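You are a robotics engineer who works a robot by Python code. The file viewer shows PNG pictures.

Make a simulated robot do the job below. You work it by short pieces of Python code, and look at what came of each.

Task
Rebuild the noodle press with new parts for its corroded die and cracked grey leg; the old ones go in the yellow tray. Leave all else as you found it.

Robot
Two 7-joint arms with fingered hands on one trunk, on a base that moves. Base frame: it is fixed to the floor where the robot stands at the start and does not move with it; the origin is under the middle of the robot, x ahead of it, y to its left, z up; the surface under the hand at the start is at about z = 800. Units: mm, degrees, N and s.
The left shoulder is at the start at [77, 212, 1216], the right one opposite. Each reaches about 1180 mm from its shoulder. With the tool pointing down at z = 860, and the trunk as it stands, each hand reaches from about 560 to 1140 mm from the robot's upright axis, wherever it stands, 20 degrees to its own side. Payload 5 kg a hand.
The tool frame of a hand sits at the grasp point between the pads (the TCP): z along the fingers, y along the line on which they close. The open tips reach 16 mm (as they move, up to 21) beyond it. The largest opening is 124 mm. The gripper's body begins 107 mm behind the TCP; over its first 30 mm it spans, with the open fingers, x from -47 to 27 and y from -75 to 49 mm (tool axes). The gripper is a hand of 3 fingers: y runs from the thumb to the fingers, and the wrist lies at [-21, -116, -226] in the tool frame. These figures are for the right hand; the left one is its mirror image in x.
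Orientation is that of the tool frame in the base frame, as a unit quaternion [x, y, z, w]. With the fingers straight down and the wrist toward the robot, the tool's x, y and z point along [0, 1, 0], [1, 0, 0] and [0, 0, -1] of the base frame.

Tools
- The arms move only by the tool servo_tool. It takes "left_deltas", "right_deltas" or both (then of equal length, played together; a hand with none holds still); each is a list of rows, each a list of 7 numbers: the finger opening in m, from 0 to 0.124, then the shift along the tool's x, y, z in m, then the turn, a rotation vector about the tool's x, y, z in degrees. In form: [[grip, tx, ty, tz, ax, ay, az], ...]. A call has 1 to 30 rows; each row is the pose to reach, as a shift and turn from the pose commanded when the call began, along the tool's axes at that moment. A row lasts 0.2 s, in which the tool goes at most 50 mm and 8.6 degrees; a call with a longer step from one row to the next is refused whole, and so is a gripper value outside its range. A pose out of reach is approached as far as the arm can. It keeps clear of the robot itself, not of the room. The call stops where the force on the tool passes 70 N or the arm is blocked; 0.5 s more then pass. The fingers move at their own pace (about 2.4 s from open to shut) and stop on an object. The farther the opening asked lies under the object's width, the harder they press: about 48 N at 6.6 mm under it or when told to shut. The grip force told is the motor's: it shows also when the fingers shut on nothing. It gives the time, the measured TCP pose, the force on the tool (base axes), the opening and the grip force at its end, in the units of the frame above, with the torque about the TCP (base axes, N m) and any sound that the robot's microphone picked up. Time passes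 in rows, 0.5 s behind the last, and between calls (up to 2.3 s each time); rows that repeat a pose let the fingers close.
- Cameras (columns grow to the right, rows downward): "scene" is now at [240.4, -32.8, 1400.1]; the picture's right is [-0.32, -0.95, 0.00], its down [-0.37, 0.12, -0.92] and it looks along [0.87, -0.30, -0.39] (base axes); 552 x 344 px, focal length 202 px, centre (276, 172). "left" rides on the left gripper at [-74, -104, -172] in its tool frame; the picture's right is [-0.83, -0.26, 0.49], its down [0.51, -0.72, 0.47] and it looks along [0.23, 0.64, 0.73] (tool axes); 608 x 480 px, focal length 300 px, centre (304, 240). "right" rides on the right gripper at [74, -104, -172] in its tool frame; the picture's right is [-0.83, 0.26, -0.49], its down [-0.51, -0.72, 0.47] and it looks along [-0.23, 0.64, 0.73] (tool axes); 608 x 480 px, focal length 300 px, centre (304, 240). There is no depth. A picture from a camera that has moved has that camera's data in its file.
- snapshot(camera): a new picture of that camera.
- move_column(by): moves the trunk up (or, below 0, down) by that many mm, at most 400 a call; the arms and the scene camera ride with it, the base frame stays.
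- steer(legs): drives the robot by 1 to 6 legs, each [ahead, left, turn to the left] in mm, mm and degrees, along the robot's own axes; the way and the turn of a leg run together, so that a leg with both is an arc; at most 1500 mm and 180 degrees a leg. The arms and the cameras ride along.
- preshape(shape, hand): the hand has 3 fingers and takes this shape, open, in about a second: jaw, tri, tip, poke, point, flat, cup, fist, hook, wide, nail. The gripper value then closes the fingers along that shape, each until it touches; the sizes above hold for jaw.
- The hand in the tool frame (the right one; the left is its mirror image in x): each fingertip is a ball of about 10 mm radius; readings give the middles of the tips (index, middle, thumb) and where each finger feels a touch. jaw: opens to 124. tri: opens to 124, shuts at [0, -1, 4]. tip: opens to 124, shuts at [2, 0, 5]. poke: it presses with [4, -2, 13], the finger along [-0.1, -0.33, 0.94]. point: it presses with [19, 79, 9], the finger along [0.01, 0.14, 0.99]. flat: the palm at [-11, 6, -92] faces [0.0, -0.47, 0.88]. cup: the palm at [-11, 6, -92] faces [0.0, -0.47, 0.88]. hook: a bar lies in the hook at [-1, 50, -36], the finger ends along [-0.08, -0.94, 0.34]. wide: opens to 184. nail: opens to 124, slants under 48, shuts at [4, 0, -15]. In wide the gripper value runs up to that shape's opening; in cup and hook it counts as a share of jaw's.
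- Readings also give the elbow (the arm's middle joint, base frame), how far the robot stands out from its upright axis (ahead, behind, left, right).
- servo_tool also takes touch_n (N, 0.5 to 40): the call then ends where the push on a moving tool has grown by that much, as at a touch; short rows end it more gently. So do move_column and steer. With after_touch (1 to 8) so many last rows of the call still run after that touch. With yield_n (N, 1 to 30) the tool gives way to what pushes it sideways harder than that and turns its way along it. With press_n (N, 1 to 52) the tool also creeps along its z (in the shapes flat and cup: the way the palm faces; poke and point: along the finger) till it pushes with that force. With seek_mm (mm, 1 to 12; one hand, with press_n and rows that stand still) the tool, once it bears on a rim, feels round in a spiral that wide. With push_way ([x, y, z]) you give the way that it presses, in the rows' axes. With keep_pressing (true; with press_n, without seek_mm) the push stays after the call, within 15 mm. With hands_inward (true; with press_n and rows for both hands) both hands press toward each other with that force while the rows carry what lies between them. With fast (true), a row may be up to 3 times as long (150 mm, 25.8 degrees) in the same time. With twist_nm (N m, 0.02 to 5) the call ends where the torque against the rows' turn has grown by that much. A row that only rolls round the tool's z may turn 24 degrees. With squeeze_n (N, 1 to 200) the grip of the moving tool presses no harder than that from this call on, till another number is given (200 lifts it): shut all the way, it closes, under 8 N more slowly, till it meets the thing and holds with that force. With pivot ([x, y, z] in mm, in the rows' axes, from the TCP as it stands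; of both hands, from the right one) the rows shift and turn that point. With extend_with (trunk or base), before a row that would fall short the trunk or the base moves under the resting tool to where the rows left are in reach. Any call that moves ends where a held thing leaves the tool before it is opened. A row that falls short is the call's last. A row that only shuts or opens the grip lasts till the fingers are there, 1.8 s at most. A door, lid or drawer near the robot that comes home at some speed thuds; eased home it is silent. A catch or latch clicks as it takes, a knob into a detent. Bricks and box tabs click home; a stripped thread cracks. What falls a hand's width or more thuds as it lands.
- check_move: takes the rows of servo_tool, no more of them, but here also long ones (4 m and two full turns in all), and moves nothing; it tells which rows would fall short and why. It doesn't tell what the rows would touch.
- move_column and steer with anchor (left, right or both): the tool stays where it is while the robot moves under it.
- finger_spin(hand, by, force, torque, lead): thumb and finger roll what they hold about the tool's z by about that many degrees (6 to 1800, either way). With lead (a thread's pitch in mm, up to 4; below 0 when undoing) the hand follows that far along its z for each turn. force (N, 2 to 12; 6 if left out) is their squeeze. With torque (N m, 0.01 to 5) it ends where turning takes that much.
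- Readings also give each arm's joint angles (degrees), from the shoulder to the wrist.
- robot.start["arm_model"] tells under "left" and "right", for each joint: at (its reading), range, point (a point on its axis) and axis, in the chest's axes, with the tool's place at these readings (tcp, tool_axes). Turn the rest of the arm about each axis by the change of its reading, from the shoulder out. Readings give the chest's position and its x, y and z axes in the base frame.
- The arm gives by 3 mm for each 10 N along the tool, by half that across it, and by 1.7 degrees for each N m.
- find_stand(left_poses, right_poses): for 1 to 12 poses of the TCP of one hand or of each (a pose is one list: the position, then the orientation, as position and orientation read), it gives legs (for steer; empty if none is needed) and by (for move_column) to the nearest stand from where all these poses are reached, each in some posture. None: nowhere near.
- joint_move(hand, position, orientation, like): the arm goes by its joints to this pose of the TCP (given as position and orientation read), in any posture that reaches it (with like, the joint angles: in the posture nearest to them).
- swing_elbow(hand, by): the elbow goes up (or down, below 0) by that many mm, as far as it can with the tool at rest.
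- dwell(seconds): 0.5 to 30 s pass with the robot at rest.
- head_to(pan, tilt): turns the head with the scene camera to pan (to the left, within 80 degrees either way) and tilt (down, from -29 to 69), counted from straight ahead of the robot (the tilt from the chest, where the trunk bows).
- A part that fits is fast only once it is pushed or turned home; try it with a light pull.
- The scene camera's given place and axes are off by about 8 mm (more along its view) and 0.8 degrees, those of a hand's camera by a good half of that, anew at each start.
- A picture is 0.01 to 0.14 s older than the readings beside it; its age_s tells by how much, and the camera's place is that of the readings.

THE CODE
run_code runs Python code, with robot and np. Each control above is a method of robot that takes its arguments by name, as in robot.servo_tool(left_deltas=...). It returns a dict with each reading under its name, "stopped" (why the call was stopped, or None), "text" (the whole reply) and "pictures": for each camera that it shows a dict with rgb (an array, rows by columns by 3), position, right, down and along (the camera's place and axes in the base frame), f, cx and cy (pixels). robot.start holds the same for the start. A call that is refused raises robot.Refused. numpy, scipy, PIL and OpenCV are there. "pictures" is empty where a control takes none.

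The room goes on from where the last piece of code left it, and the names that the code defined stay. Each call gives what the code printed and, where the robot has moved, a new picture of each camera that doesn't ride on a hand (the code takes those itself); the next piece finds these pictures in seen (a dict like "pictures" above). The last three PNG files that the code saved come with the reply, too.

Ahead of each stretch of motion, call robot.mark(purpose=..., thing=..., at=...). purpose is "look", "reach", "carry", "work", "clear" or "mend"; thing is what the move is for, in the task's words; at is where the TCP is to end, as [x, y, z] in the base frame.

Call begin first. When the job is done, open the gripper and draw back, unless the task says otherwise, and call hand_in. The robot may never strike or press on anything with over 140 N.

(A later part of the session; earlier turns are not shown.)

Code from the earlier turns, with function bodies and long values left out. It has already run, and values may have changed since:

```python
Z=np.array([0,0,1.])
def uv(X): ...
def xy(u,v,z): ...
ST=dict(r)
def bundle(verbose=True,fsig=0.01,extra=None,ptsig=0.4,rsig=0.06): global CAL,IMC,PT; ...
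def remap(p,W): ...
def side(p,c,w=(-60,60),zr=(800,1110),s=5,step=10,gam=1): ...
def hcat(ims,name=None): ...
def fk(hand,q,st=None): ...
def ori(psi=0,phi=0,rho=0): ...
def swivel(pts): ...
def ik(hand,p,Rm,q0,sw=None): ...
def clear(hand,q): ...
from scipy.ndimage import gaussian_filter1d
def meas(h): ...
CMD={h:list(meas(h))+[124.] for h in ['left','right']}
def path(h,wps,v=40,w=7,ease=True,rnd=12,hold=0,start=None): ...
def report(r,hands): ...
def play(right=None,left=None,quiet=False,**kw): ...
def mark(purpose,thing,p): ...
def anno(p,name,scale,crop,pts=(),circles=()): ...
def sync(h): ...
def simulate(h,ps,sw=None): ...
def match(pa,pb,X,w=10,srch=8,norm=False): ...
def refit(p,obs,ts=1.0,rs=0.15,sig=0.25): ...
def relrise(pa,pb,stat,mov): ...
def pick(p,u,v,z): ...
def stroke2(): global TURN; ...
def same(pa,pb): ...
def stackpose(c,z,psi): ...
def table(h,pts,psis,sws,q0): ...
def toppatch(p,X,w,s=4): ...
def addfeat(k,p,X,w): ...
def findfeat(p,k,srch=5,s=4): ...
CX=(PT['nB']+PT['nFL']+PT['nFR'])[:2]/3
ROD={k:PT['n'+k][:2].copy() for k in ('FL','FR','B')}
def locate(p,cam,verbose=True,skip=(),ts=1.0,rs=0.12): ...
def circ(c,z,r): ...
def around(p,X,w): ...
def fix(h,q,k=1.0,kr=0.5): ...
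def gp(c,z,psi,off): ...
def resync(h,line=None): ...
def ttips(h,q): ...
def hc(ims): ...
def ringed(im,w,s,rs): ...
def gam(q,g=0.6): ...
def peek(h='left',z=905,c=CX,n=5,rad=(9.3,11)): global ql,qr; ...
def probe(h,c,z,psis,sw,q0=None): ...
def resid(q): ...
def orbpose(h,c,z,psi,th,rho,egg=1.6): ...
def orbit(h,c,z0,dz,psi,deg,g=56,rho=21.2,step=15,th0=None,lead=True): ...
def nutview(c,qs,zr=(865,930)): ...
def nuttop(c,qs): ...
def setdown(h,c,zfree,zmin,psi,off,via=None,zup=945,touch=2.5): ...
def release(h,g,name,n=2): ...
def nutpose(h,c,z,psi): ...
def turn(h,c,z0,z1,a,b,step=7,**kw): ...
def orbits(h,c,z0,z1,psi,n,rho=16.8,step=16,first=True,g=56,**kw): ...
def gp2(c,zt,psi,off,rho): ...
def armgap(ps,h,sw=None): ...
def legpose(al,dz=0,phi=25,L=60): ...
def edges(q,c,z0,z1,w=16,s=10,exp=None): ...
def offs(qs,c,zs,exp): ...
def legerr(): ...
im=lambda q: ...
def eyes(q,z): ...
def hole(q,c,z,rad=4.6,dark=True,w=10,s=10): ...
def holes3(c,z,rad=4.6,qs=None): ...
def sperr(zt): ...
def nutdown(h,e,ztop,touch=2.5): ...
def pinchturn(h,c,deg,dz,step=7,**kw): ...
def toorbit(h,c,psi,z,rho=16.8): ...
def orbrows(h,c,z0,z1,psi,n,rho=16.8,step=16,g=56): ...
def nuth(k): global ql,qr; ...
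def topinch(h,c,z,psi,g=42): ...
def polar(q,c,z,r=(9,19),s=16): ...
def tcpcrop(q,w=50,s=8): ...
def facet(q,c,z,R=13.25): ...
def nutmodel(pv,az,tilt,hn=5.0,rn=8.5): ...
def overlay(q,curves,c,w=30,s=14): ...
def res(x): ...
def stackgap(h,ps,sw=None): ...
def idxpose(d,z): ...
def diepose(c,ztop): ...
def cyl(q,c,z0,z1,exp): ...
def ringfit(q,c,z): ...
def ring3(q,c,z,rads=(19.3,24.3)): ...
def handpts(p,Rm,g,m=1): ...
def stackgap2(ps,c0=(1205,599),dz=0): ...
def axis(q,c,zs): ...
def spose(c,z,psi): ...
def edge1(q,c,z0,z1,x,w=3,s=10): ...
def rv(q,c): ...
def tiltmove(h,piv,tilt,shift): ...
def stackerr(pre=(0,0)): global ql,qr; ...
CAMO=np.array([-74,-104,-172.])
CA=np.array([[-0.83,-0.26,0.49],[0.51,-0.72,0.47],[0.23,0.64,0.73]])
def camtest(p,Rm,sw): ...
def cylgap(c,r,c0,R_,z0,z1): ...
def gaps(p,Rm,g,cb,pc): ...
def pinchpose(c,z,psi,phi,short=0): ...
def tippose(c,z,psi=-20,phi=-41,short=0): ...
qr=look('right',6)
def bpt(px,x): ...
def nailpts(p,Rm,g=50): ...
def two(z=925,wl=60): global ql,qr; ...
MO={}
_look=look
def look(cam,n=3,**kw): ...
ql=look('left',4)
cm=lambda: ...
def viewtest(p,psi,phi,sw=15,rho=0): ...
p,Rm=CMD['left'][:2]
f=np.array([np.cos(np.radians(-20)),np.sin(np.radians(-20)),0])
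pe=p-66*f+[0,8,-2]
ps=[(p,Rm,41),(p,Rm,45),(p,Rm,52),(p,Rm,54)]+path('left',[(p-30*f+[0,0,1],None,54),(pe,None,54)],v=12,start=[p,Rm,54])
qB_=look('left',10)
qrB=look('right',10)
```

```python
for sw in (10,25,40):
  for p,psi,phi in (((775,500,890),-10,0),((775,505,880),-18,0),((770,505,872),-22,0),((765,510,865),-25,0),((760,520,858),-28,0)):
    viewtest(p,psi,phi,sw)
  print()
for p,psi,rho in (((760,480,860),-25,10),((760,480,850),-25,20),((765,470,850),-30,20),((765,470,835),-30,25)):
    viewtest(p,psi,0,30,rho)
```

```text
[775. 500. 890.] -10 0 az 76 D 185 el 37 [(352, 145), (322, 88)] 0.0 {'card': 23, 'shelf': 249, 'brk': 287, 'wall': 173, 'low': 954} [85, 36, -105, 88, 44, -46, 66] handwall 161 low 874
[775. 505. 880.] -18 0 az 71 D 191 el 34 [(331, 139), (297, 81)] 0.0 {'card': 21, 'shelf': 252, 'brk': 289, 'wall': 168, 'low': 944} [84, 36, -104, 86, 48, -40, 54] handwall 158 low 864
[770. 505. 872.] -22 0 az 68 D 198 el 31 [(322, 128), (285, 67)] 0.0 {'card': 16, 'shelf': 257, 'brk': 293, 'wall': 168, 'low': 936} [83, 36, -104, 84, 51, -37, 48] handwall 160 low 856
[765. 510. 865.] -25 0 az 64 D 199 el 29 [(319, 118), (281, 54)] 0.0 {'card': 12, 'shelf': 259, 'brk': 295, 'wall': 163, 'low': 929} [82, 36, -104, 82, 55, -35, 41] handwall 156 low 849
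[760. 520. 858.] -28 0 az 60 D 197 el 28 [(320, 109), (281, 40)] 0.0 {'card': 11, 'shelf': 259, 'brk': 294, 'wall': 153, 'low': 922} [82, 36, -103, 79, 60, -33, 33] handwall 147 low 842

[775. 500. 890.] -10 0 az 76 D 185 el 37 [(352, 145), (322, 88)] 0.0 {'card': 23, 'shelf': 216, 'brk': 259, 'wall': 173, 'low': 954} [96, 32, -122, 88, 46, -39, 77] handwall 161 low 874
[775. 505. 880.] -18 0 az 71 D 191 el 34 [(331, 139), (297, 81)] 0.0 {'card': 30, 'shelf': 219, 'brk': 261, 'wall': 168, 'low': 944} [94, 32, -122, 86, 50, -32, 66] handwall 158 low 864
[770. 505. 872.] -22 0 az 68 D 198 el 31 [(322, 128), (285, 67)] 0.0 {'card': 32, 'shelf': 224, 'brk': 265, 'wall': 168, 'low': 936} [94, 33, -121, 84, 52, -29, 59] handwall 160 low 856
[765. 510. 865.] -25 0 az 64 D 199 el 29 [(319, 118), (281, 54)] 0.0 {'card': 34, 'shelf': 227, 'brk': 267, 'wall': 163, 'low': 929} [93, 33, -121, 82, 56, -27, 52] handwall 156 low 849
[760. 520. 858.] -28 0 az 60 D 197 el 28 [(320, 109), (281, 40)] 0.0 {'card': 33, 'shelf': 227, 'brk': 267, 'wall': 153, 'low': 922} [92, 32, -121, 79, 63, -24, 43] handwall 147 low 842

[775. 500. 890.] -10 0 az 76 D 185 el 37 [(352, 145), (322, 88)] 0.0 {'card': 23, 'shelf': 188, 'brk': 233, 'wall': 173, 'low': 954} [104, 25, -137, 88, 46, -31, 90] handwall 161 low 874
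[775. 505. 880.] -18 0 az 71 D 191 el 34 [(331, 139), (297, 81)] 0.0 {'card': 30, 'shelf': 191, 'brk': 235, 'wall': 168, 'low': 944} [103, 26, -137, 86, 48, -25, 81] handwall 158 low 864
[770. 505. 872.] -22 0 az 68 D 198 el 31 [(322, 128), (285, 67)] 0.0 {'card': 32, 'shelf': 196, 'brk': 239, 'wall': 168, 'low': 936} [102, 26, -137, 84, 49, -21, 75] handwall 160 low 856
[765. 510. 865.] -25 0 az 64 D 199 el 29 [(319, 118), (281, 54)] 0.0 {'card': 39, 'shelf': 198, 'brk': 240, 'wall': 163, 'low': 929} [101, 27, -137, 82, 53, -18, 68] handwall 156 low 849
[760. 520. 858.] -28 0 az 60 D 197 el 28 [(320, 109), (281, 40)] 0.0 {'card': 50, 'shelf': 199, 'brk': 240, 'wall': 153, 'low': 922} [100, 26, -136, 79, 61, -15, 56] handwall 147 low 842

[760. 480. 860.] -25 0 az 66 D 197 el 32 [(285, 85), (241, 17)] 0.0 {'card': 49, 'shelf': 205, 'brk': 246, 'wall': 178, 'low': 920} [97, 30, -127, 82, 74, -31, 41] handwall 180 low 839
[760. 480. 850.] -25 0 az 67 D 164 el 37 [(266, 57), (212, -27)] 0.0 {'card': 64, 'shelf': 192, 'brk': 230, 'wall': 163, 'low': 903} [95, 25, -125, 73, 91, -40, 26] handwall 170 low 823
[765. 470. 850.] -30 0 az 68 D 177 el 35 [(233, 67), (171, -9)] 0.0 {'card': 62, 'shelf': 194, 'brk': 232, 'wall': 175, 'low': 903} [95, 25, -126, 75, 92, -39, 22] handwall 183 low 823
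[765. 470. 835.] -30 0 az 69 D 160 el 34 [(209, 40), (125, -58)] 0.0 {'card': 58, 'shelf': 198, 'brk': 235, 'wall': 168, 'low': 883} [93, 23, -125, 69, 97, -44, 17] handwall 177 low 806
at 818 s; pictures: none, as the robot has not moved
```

```python
RA=ori(-24,0,8);pA=np.array([755,492,866.])
ps=path('left',[((762,575,925),ori(-22,-25,2),54),(pA+[0,8,42],RA,54)],v=25,w=6.5)
simulate('left',ps);armgap(ps,'left')
mark('look','plunger of the noodle press',pA)
r=play(left=ps)
for sw in (swivel(fk('left',ST['left_joint angles'])[0]),25): viewtest(pA,-24,0,sw,8)
```

```text
left n 9 worst {'card': 49, 'shelf': 212, 'brk': 229, 'wall': 58, 'low': 962} ikerr 0.0 qend [ 81.  37. -94.  83.  64. -49.  31.]
gap to other arm 141
t 820.3 stopped None
  > right_touch: [[6.8, 22.8, 3.1], [-16.9, 21.6, 5.3], [0.5, -25.3, 2.8]]
  > left joints allow a turn about the tool's z of: [10.0, -160.0]
left pos [757.29 500.19 907.9 ] -cmd [ 2.29  0.19 -0.1 ] rot [0.2, -0.31, -0.2] F [0.17 0.62 0.  ] T [-0.03, -0.01, 0.0] gap 52.7 grip 0.1
   tips [[-0.2, 36.3, 3.9], [13.2, -4.1, -57.2], [-0.3, -37.5, 3.4]] q [101, 31, -127, 83, 77, -31, 41] sw 30 {'card': 75, 'shelf': 174, 'brk': 218, 'wall': 161, 'low': 969} chest [ 881.34 -286.73 1382.1 ]
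[755. 492. 866.] -24 0 az 64 D 194 el 33 [(309, 92), (271, 25)] 0.0 {'card': 53, 'shelf': 202, 'brk': 243, 'wall': 169, 'low': 927} [97, 30, -127, 81, 72, -30, 44] handwall 169 low 846
[755. 492. 866.] -24 0 az 64 D 194 el 33 [(309, 92), (271, 25)] 0.0 {'card': 50, 'shelf': 212, 'brk': 253, 'wall': 169, 'low': 927} [94, 32, -121, 81, 70, -33, 41] handwall 169 low 846
at 820 s; pictures: scene
```

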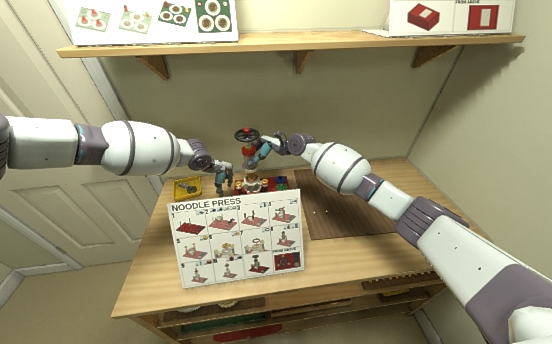

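```python
RA=ori(-24,0,4);pA=np.array([752,500,854.])
viewtest(pA,-24,0,28,4)
r=play(left=path('left',[(pA,RA,54)],v=20))
qA_=look('left',10);qrA=look('right',10)
print(uv(qA_['position']),qrA['true'])
hcat([side(q,CX,w=(-45,45),zr=(865,1000),s=8,step=10,gam=.7) for q in (qA_,qB_)],'a.png')
```

```text
[752. 500. 854.] -24 0 az 62 D 201 el 28 [(314, 83), (275, 10)] 0.0 {'card': 36, 'shelf': 222, 'brk': 262, 'wall': 167, 'low': 917} [94, 32, -124, 81, 64, -27, 49] handwall 163 low 836
t 821.7 stopped None
  > right_touch: [[7.2, 23.2, 2.9], [-16.4, 23.2, 4.9], [-0.1, -24.7, 2.8]]
  > left joints allow a turn about the tool's z of: [0.0, -110.0]
left pos [753.36 501.54 852.3 ] -cmd [ 1.36  1.54 -1.7 ] rot [0.01, 0.18, -0.26] F [-0.78  0.05 -0.3 ] T [0.01, -0.01, 0.0] gap 52.7 grip 0.0
   tips [[-0.2, 36.3, 3.9], [13.2, -4.1, -57.2], [-0.3, -37.5, 3.4]] q [93, 32, -122, 81, 63, -28, 47] sw 26 {'card': 35, 'shelf': 225, 'brk': 265, 'wall': 166, 'low': 917} chest [ 881.42 -286.67 1382.  ]
locate left 6 res 0.28 tcp corr [ 0.04 -0.99  0.47] rot [-0.0, 0.0, -0.09]
locate right 3 res 0.24 tcp corr [ 0.24 -0.38 -0.31] rot [-0.04, -0.0, -0.01]
[ 783.78  385.56 1029.47] [ 875.55  563.85 1013.72]
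at 822 s; pictures: scene, a.png
```

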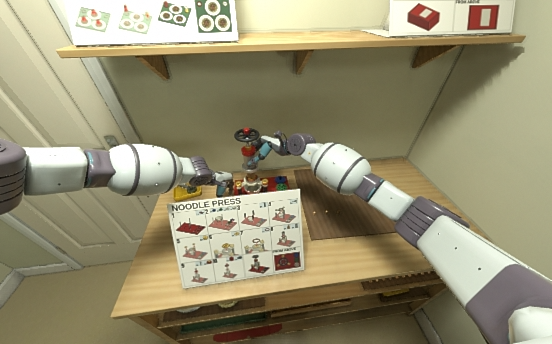

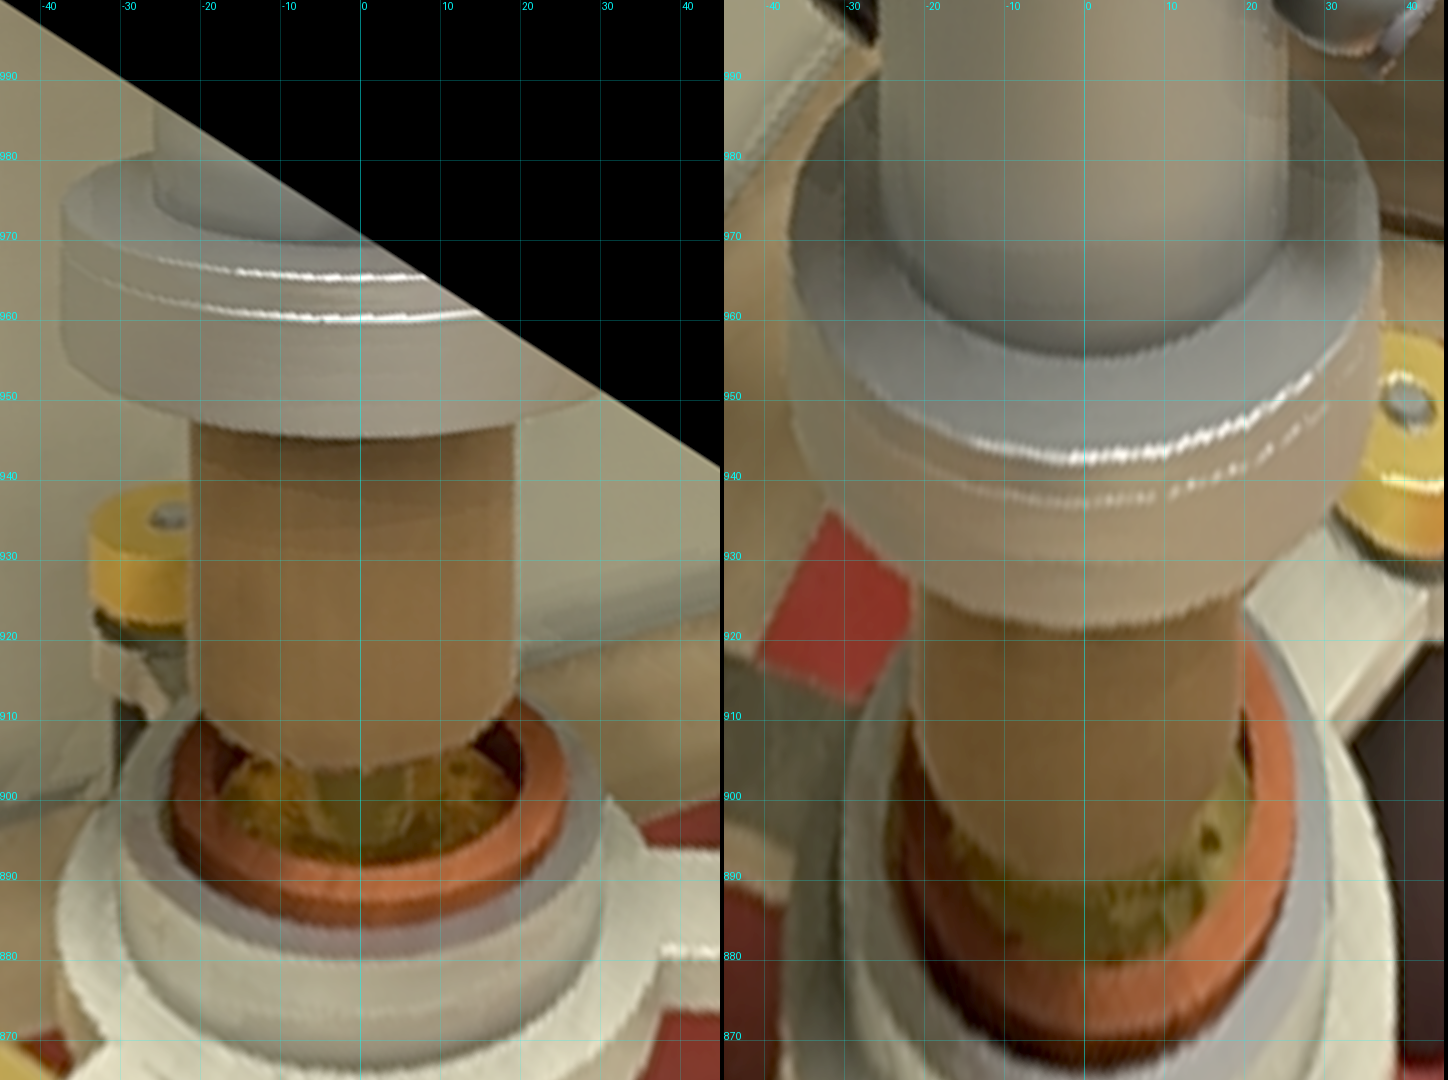

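```python
def ed(q,x,z0,z1,c=CX,w=1.8,s=20):
    c3=xy(c[0],c[1],0);d=c3-np.array(q['position']);d[2]=0;d/=np.linalg.norm(d);rt=np.array([d[1],-d[0],0])
    a=x+np.arange(-5,5,1/s);z=np.arange(z0,z1,.25);im=remap(q,c3+a[None,:,None]*rt+z[:,None,None]*Z).astype(float).mean(0)
    g=np.linalg.norm(gaussian_filter1d(im,8,axis=0,order=1),axis=1);m=np.abs(a-x)<w;return round(float(a[m][g[m].argmax()]),2),round(float(g[m].max()*s))
def pair(q,r,z0,z1,x0=0):
    l,gl=ed(q,x0-r,z0,z1);rr,gr=ed(q,x0+r,z0,z1);return 'z %.0f: %.2f %.2f mid %.2f w %.2f (g %d %d)'%((z0+z1)/2,l,rr,(l+rr)/2,rr-l,gl,gr)
print('A',rv(qA_,CX),'B',rv(qB_,CX))
for z in (918,926,934,940): print('A plg',pair(qA_,20.3,z,z+6,-1))
print('A collar L',ed(qA_,-37.5,960,966),ed(qA_,-37.5,966,973),'barrel L',ed(qA_,-25.9,981,986),'seat',pair(qA_,30.3,892,899),'flange',pair(qA_,38,884,888))
for z in (911,916,921): print('B plg',pair(qB_,20.4,z,z+5,-1))
for z in (951,957,963): print('B collar',pair(qB_,37.1,z,z+6))
for z in (976,983,990): print('B barrel',pair(qB_,25.5,z,z+7))
print('B seat',pair(qB_,30.5,886,896),'flange',pair(qB_,38.3,876,882))
for z,rad in ((1004,25.4),(1030,25.4),(1038,25.4),(1048,30.6),(1056,30.6),(1072,14.4)): print('B up',pair(qB_,rad,z,z+5))
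for q in (qrA,qrB): print('R',q['true'],hole(q,ROD['FL'],905.5,4.1),hole(q,ROD['FR'],905.5,4.1))
print('L',[ (hole(q,ROD['FL'],905.5,4.1),hole(q,ROD['FR'],905.5,4.1)) for q in (qA_,qB_)])
hcat([side(q,CX,w=(-50,50),zr=(860,1170),s=4,step=10,gam=.7) for q in (qB_,qrA)],'a.png')
```

```text
A [ 0.89 -0.46] B [ 0.29 -0.96]
A plg z 921: -21.75 19.05 mid -1.35 w 40.80 (g 40 28)
A plg z 929: -20.80 19.25 mid -0.78 w 40.05 (g 22 52)
A plg z 937: -20.95 19.25 mid -0.85 w 40.20 (g 28 59)
A plg z 943: -21.25 19.25 mid -1.00 w 40.50 (g 66 76)
A collar L (-37.55, 23) (-37.5, 24) barrel L (-25.9, 29) seat z 896: -28.95 29.35 mid 0.20 w 58.30 (g 19 20) flange z 886: -37.85 38.75 mid 0.45 w 76.60 (g 80 9)
B plg z 914: -21.70 19.75 mid -0.97 w 41.45 (g 25 20)
B plg z 918: -20.35 18.95 mid -0.70 w 39.30 (g 16 24)
B plg z 924: -21.80 20.50 mid -0.65 w 42.30 (g 33 45)
B collar z 954: -37.05 38.15 mid 0.55 w 75.20 (g 6 23)
B collar z 960: -37.05 37.50 mid 0.23 w 74.55 (g 13 20)
B collar z 966: -36.55 37.25 mid 0.35 w 73.80 (g 47 57)
B barrel z 980: -25.45 25.50 mid 0.03 w 50.95 (g 31 55)
B barrel z 986: -25.55 25.50 mid -0.03 w 51.05 (g 49 60)
B barrel z 994: -25.90 25.50 mid -0.20 w 51.40 (g 30 43)
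B seat z 891: -30.30 31.30 mid 0.50 w 61.60 (g 60 78) flange z 879: -37.75 38.90 mid 0.57 w 76.65 (g 26 265)
B up z 1006: -25.60 23.65 mid -0.98 w 49.25 (g 78 27)
B up z 1032: -26.35 24.25 mid -1.05 w 50.60 (g 31 52)
B up z 1040: -25.55 27.20 mid 0.82 w 52.75 (g 43 19)
B up z 1050: -30.70 30.15 mid -0.28 w 60.85 (g 69 86)
B up z 1058: -30.65 30.10 mid -0.27 w 60.75 (g 60 81)
B up z 1074: -14.20 14.00 mid -0.10 w 28.20 (g 35 101)
R [ 875.55  563.85 1013.72] [0.4 0.3] [ 0.6 -0.8]
R [ 875.41  564.19 1014.26] [0.6 0.5] [ 0.6 -0.8]
L [(array([0. , 0.3]), array([0.9, 1.1])), (array([-0.6,  0.7]), array([0.5, 0. ]))]
at 822 s; pictures: a.png
```

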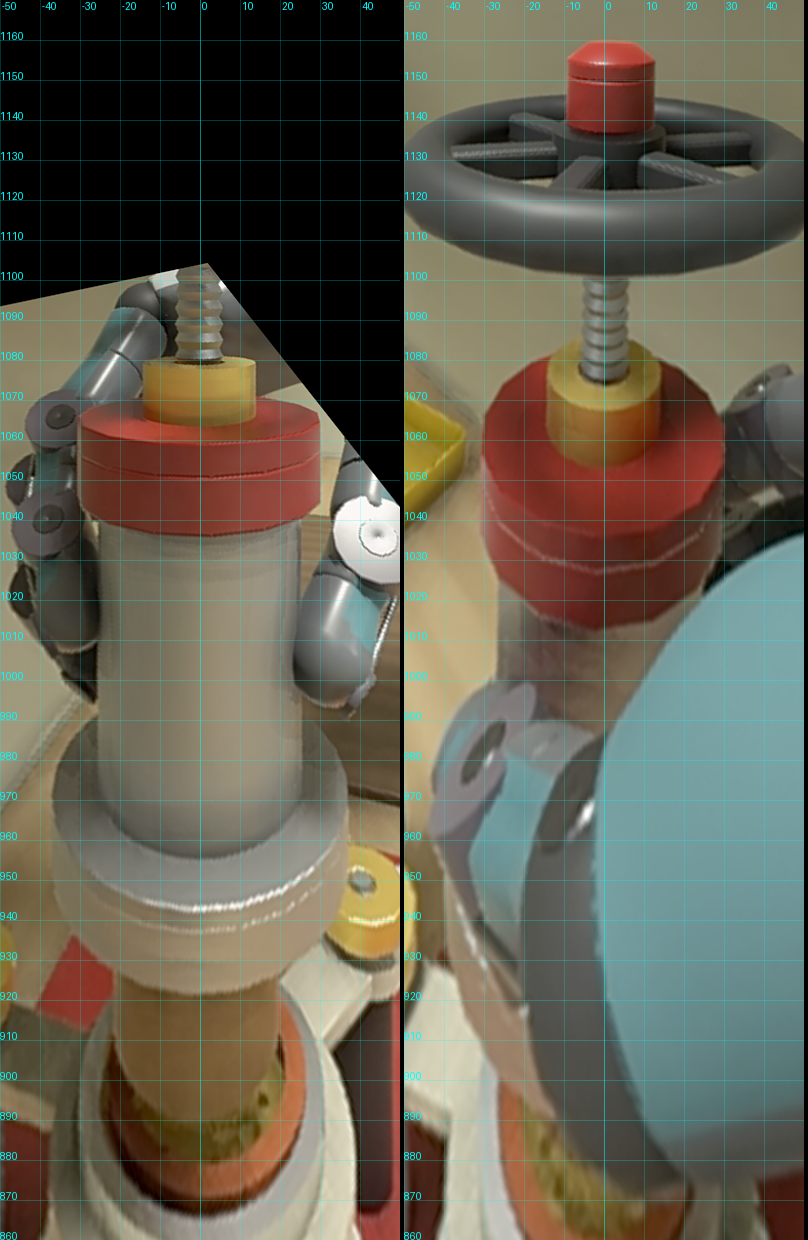

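```python
def camR(q): return np.array([uv(q['right']),uv(q['down']),uv(q['along'])]).T
PL=CX+np.array([-0.3,1.2])     # plunger
E0=np.r_[PL+[-0.36,-1.46],973.3]
rR=rv(qrA,CX)
def nutx(q): return np.mean([rR@hole(q,ROD[k],905.5,4.1) for k in ('FL','FR')])
EC=camR(qrA).T@(E0-uv(qrA['position']));N0=nutx(qrA)
def align(show=True):
    global ql,qr
    ql=look('left',10,verbose=False);qr=look('right',10,verbose=False)
    E=uv(qr['position'])+camR(qr)@EC;xr=rR@(E[:2]-PL)-(nutx(qr)-N0);cb=E[2]-12.5
    pl,pr_=ed(ql,-21.25,915,min(cb-19,930)),ed(ql,19.25,917,min(cb-18,930))
    cl,cr=ed(ql,-37.6,cb-3,cb+9),ed(ql,36,cb-3,cb+5)
    print('entry',np.round(E,2),'xr %.2f'%xr,'plg',pl,pr_,'mid %.2f'%((pl[0]+pr_[0])/2),'collar',cl,cr,'mid %.2f'%((cl[0]+cr[0])/2),'barrel L',ed(ql,-26.2,cb+20,cb+26),'F',uv(ST['right_wrist_force']))
    if show: hcat([side(ql,CX,w=(-45,45),zr=(875,985),s=9,step=10,gam=.7),anno(gam(qr),None,7,around(qr,(CX[0],CX[1],925),70))],'a.png')
    return xr
p,Rm=tiltmove('right',E0,(0.9,0.5),(0.36,1.46));p=p+[0,0,-16]
mark('carry','noodle press barrel',p+[0,0,-48])
r=play(right=path('right',[(p,Rm,None)],v=3),touch_n=2.5)
align()
```

```text
t 823.4 stopped None
  > right_touch: [[7.1, 22.8, 3.3], [-15.8, 22.6, 5.5], [0.2, -24.7, 3.0]]
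  > right joints allow a turn about the tool's z of: [130.0, -10.0]
right pos [876.33 564.22 997.1 ] -cmd [ 0.7  -0.99  3.4 ] rot [0.14, 0.07, -0.07] F [-0.55 -0.27 -8.3 ] T [-0.01, -0.01, 0.01] gap 37.7 grip 28.0
   tips [[9.6, 29.0, 4.6], [-15.6, 28.9, 5.1], [0.3, -32.6, 3.8]] q [56, 29, -53, 76, -104, 36, -143] sw -32 {'card': 57, 'shelf': 253, 'brk': 266, 'wall': 106, 'low': 1021} chest [ 881.47 -286.39 1382.  ]
entry [875.72 564.75 956.33] xr 0.43 plg (-21.75, 35) (19.15, 44) mid -1.30 collar (-36.05, 23) (37.3, 33) mid 0.62 barrel L (-24.95, 16) F [-0.55 -0.27 -8.3 ]
at 823 s; pictures: scene, a.png
```

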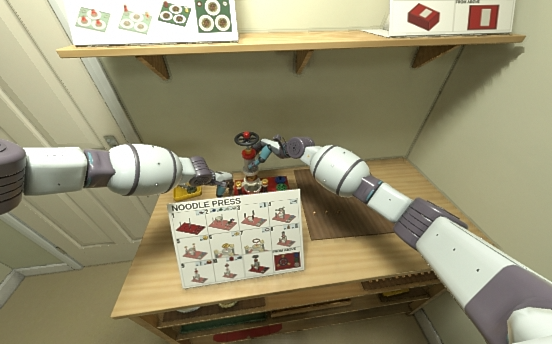

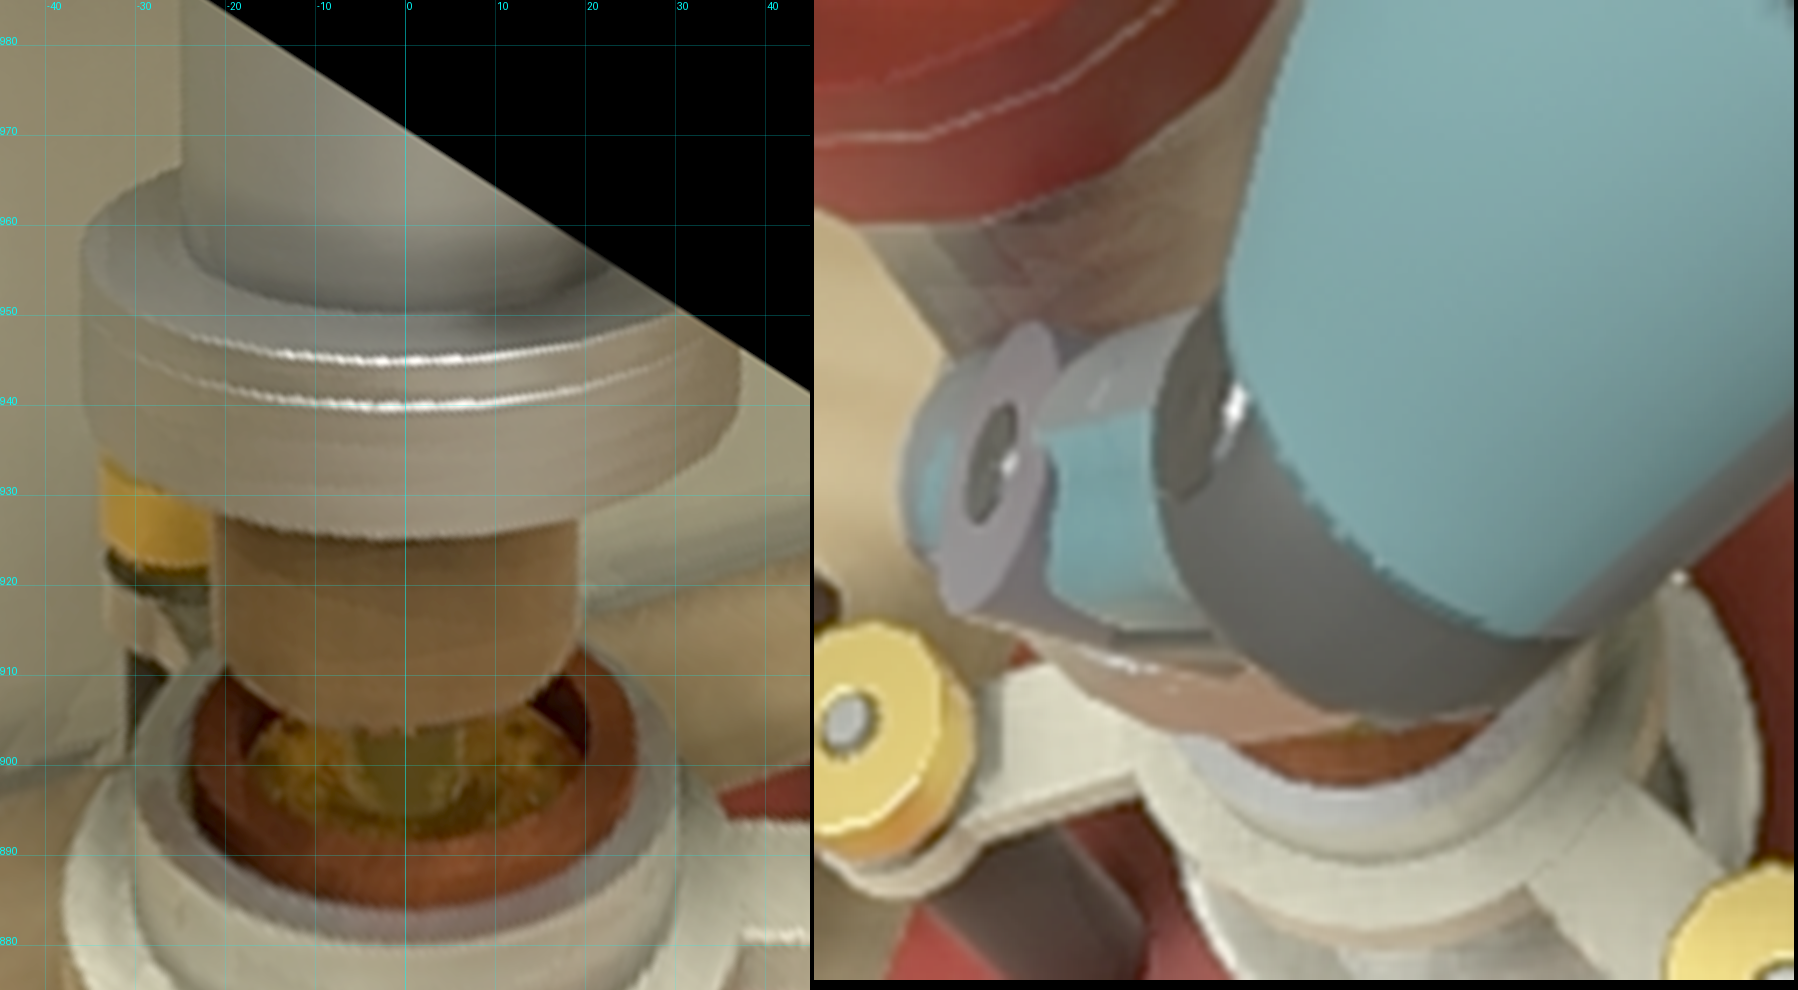

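```python
def nudge(du,dv,dz,n=3,**kw):
    p0,Rm,g=CMD['right'];ps=[(p0+np.array([du,dv,dz])*(i+1)/n,Rm,g) for i in range(n)]
    r=play(right=ps,quiet=True,**kw);return r
r=nudge(-1.4,0.8,-0.3)
align()
```

```text
entry [873.84 566.24 955.85] xr -0.04 plg (-21.75, 34) (19.15, 46) mid -1.30 collar (-38.65, 23) (34.5, 53) mid -2.07 barrel L (-27.6, 10) F [-0.09  0.3  -8.6 ]
at 824 s; pictures: scene, a.png
```

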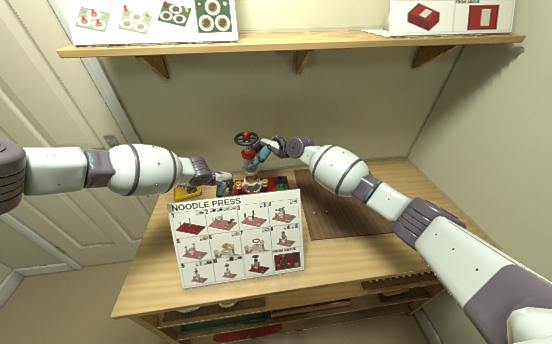

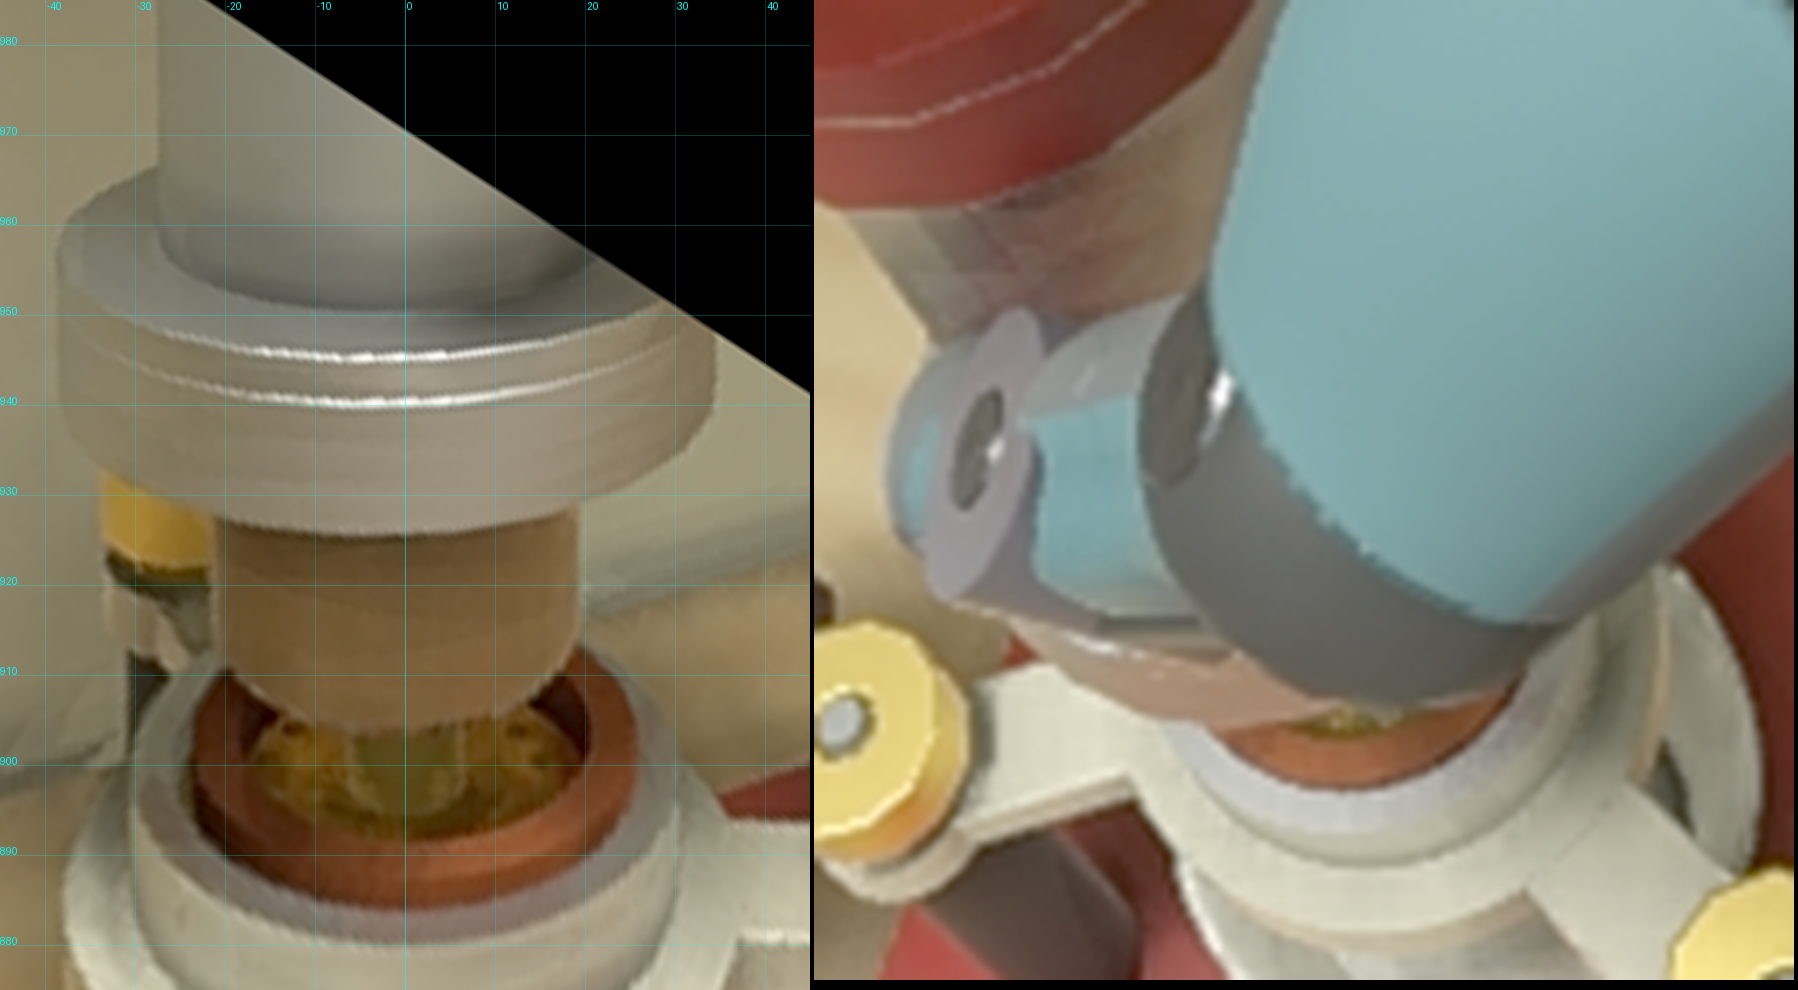

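```python
r=nudge(0.55,-0.45,-0.4,n=3)
align(False);print(meas('right')[0],CMD['right'][0])
```

```text
entry [875.2  565.82 955.92] xr 0.29 plg (-21.7, 31) (19.15, 47) mid -1.28 collar (-37.3, 24) (35.85, 54) mid -0.72 barrel L (-26.15, 8) F [-1.02 -0.12 -8.2 ]
[874.55 565.65 996.9 ] [874.77 565.55 993.  ]
at 825 s; pictures: scene
```

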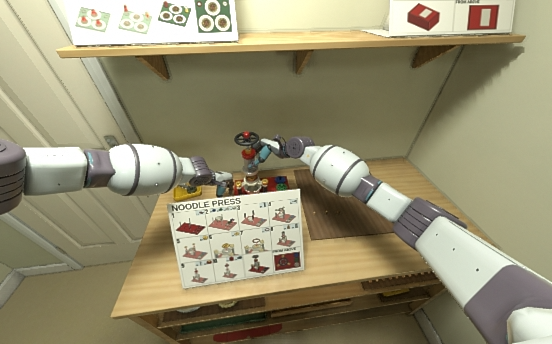

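```python
r=nudge(-0.35,0.2,-1.3,n=3)
align(False);print(meas('right')[0],CMD['right'][0])
```

```text
entry [873.94 565.94 955.61] xr -0.03 plg (-21.75, 34) (19.15, 42) mid -1.30 collar (-38.35, 20) (34.75, 59) mid -1.80 barrel L (-27.15, 17) F [ 1.05  0.26 -8.1 ]
[874.3  567.19 996.  ] [874.42 565.75 991.7 ]
at 826 s; pictures: scene
```

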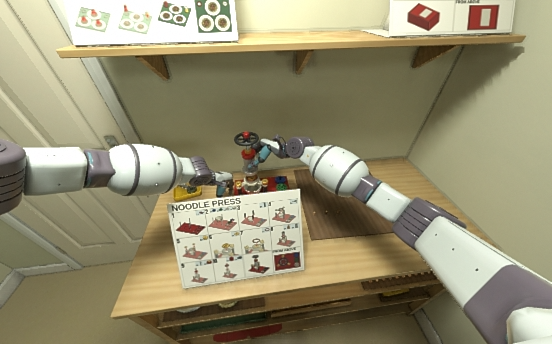

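```python
def edz(q,x,z,w=3,s=20,hw=6,c=CX):
    c3=xy(c[0],c[1],0);d=c3-np.array(q['position']);d[2]=0;d/=np.linalg.norm(d);rt=np.array([d[1],-d[0],0])
    a=x+np.arange(-hw,hw,.5);zz=z+np.arange(-w-3,w+3,1/s);im=remap(q,c3+a[None,:,None]*rt+zz[:,None,None]*Z).astype(float).mean(1)
    g=np.linalg.norm(gaussian_filter1d(im,8,axis=0,order=1),axis=1);m=np.abs(zz-z)<w;return float(zz[m][g[m].argmax()])
def heights(cb=943):
    c=uv(ql['position']);D=np.linalg.norm(CX-c[:2])
    za=edz(ql,-1,c[2]-(c[2]-cb)*D/(D+1-36.2));zp=edz(ql,-1,904,w=2.5,hw=4)
    print('collar bottom %.2f'%(c[2]-(c[2]-za)*(D+1-36.2)/D),'plunger foot edge %.2f'%zp,'cmd',CMD['right'][0])
heights()
r=nudge(0.2,-0.1,-0.5,n=3)
align(False);heights()
```

```text
collar bottom 942.84 plunger foot edge 904.10 cmd [874.42 565.75 991.7 ]
entry [874.1  565.86 954.55] xr -0.29 plg (-21.75, 36) (19.15, 44) mid -1.30 collar (-38.3, 21) (34.4, 70) mid -1.95 barrel L (-25.7, 4) F [-0.62  0.17 -8.7 ]
collar bottom 941.80 plunger foot edge 904.15 cmd [874.62 565.65 991.2 ]
at 827 s; pictures: scene
```

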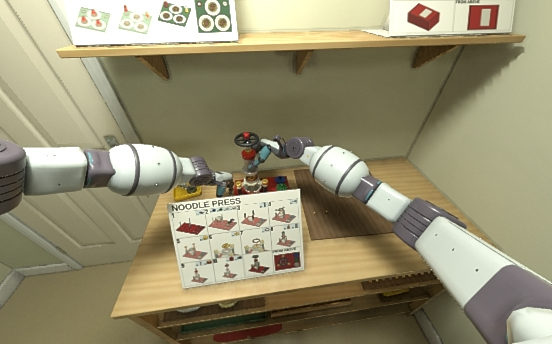

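```python
def step(du,dv,dz,n=2,show=False):
    r=nudge(du,dv,dz,n=n)
    if 'heard' in r['text'] or r['stopped']: report(r,['right'])
    align(show);heights(CMD['right'][0][2]-49.3)
step(0.35,-0.3,-0.9,show=True)
```

```text
entry [874.49 565.31 954.33] xr -0.22 plg (-21.75, 36) (19.2, 45) mid -1.28 collar (-37.8, 24) (35.0, 74) mid -1.40 barrel L (-25.15, 5) F [-0.36 -0.01 -8.  ]
collar bottom 941.00 plunger foot edge 904.20 cmd [874.97 565.35 990.3 ]
at 828 s; pictures: scene, a.png
```

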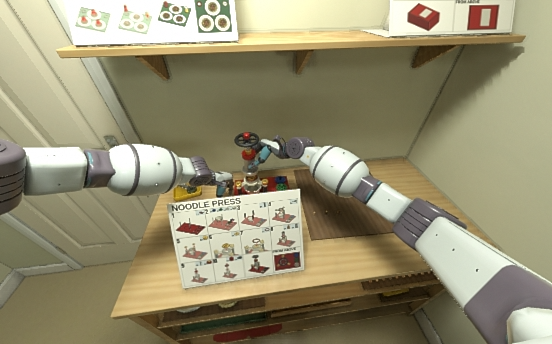

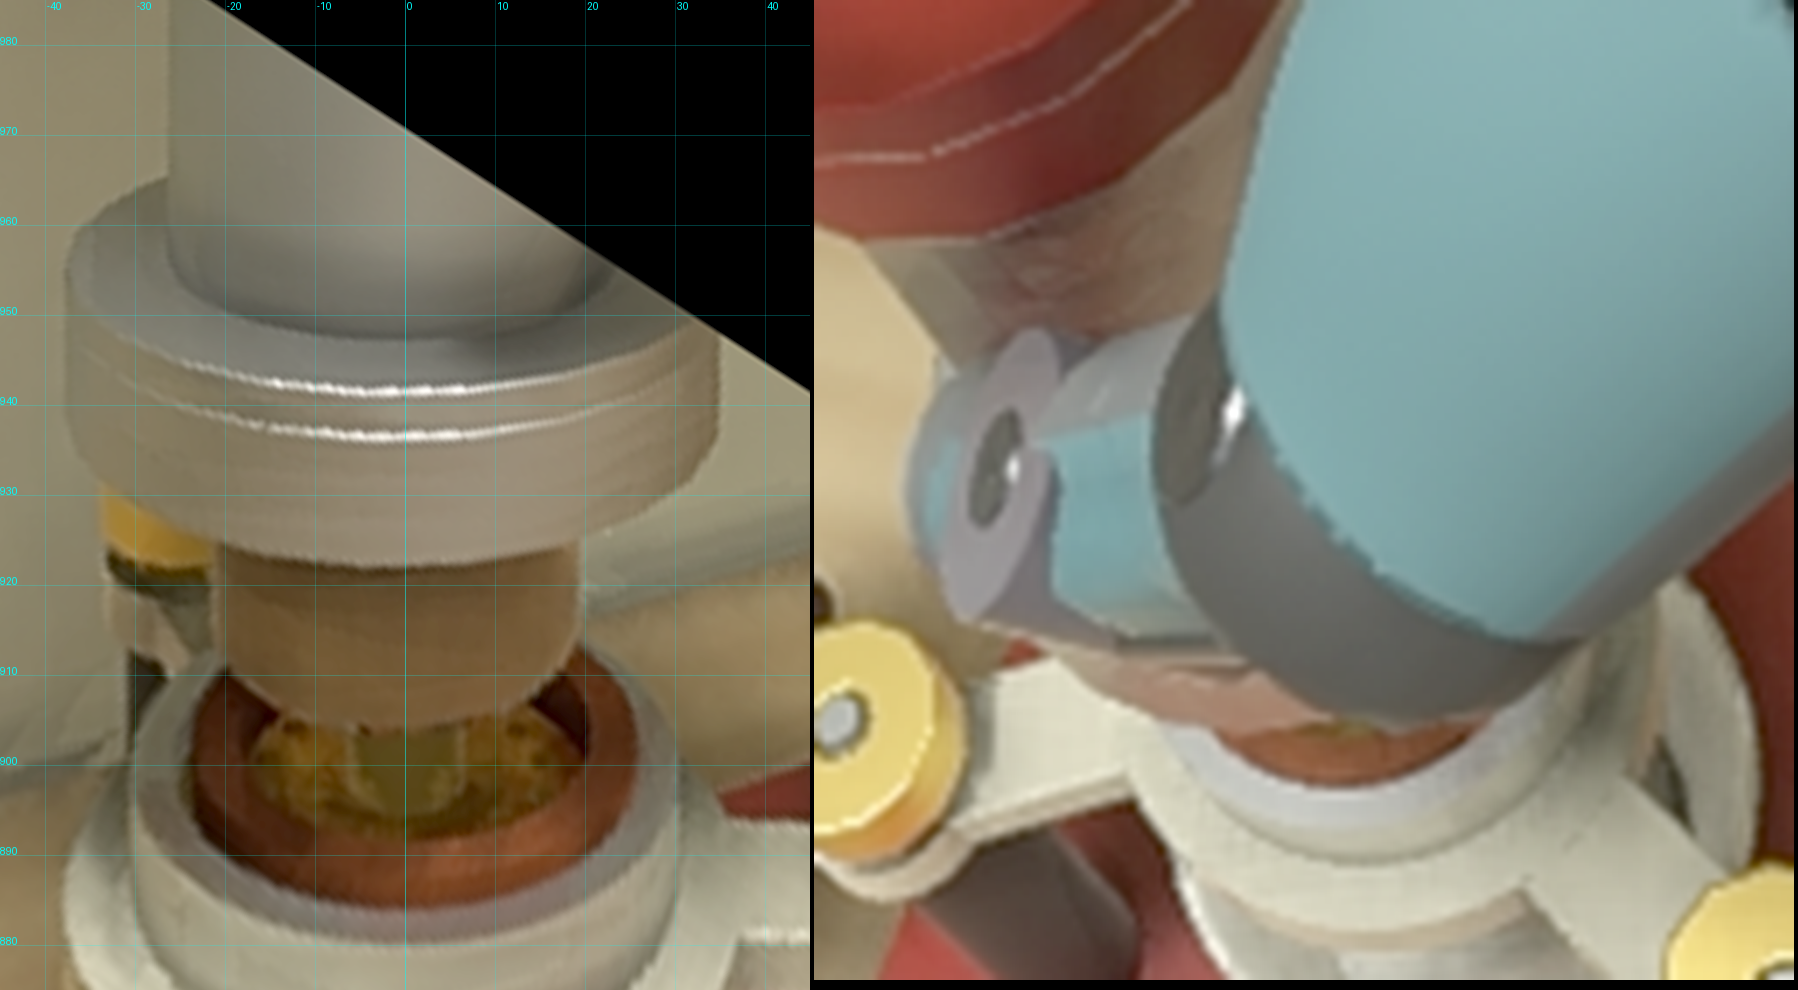

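```python
step(0.25,-0.05,-1.0)
```

```text
entry [875.36 565.6  951.74] xr 0.32 plg (-21.65, 36) (19.1, 47) mid -1.27 collar (-37.25, 23) (35.65, 73) mid -0.80 barrel L (-27.95, 8) F [-0.87 -0.5  -8.4 ]
collar bottom 939.79 plunger foot edge 904.20 cmd [875.22 565.3  989.3 ]
at 828 s; pictures: scene
```

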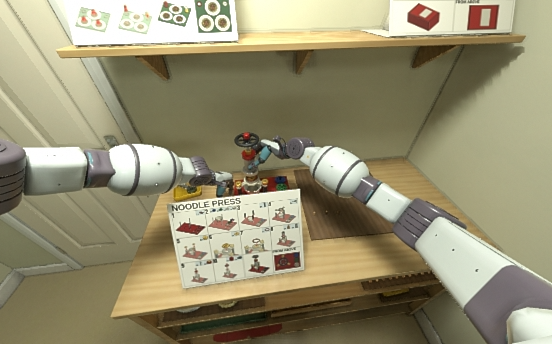

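```python
step(-0.1,0,-1.3)
```

```text
entry [875.38 564.95 951.93] xr -0.01 plg (-21.7, 37) (19.15, 46) mid -1.28 collar (-36.95, 24) (36.1, 70) mid -0.43 barrel L (-27.95, 8) F [ 0.05  0.28 -9.5 ]
collar bottom 938.82 plunger foot edge 904.25 cmd [875.12 565.3  988.  ]
at 829 s; pictures: scene
```

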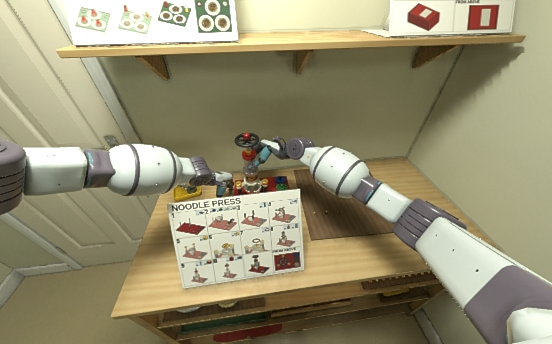

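```python
step(-0.25,0.15,-1.5,show=True)
```

```text
entry [873.73 565.23 949.65] xr -1.17 plg (-20.5, 27) (19.0, 34) mid -0.75 collar (-38.15, 21) (35.8, 67) mid -1.18 barrel L (-26.9, 9) F [ 0.64 -0.03 -8.8 ]
collar bottom 937.08 plunger foot edge 903.20 cmd [874.87 565.45 986.5 ]
at 830 s; pictures: scene, a.png
```

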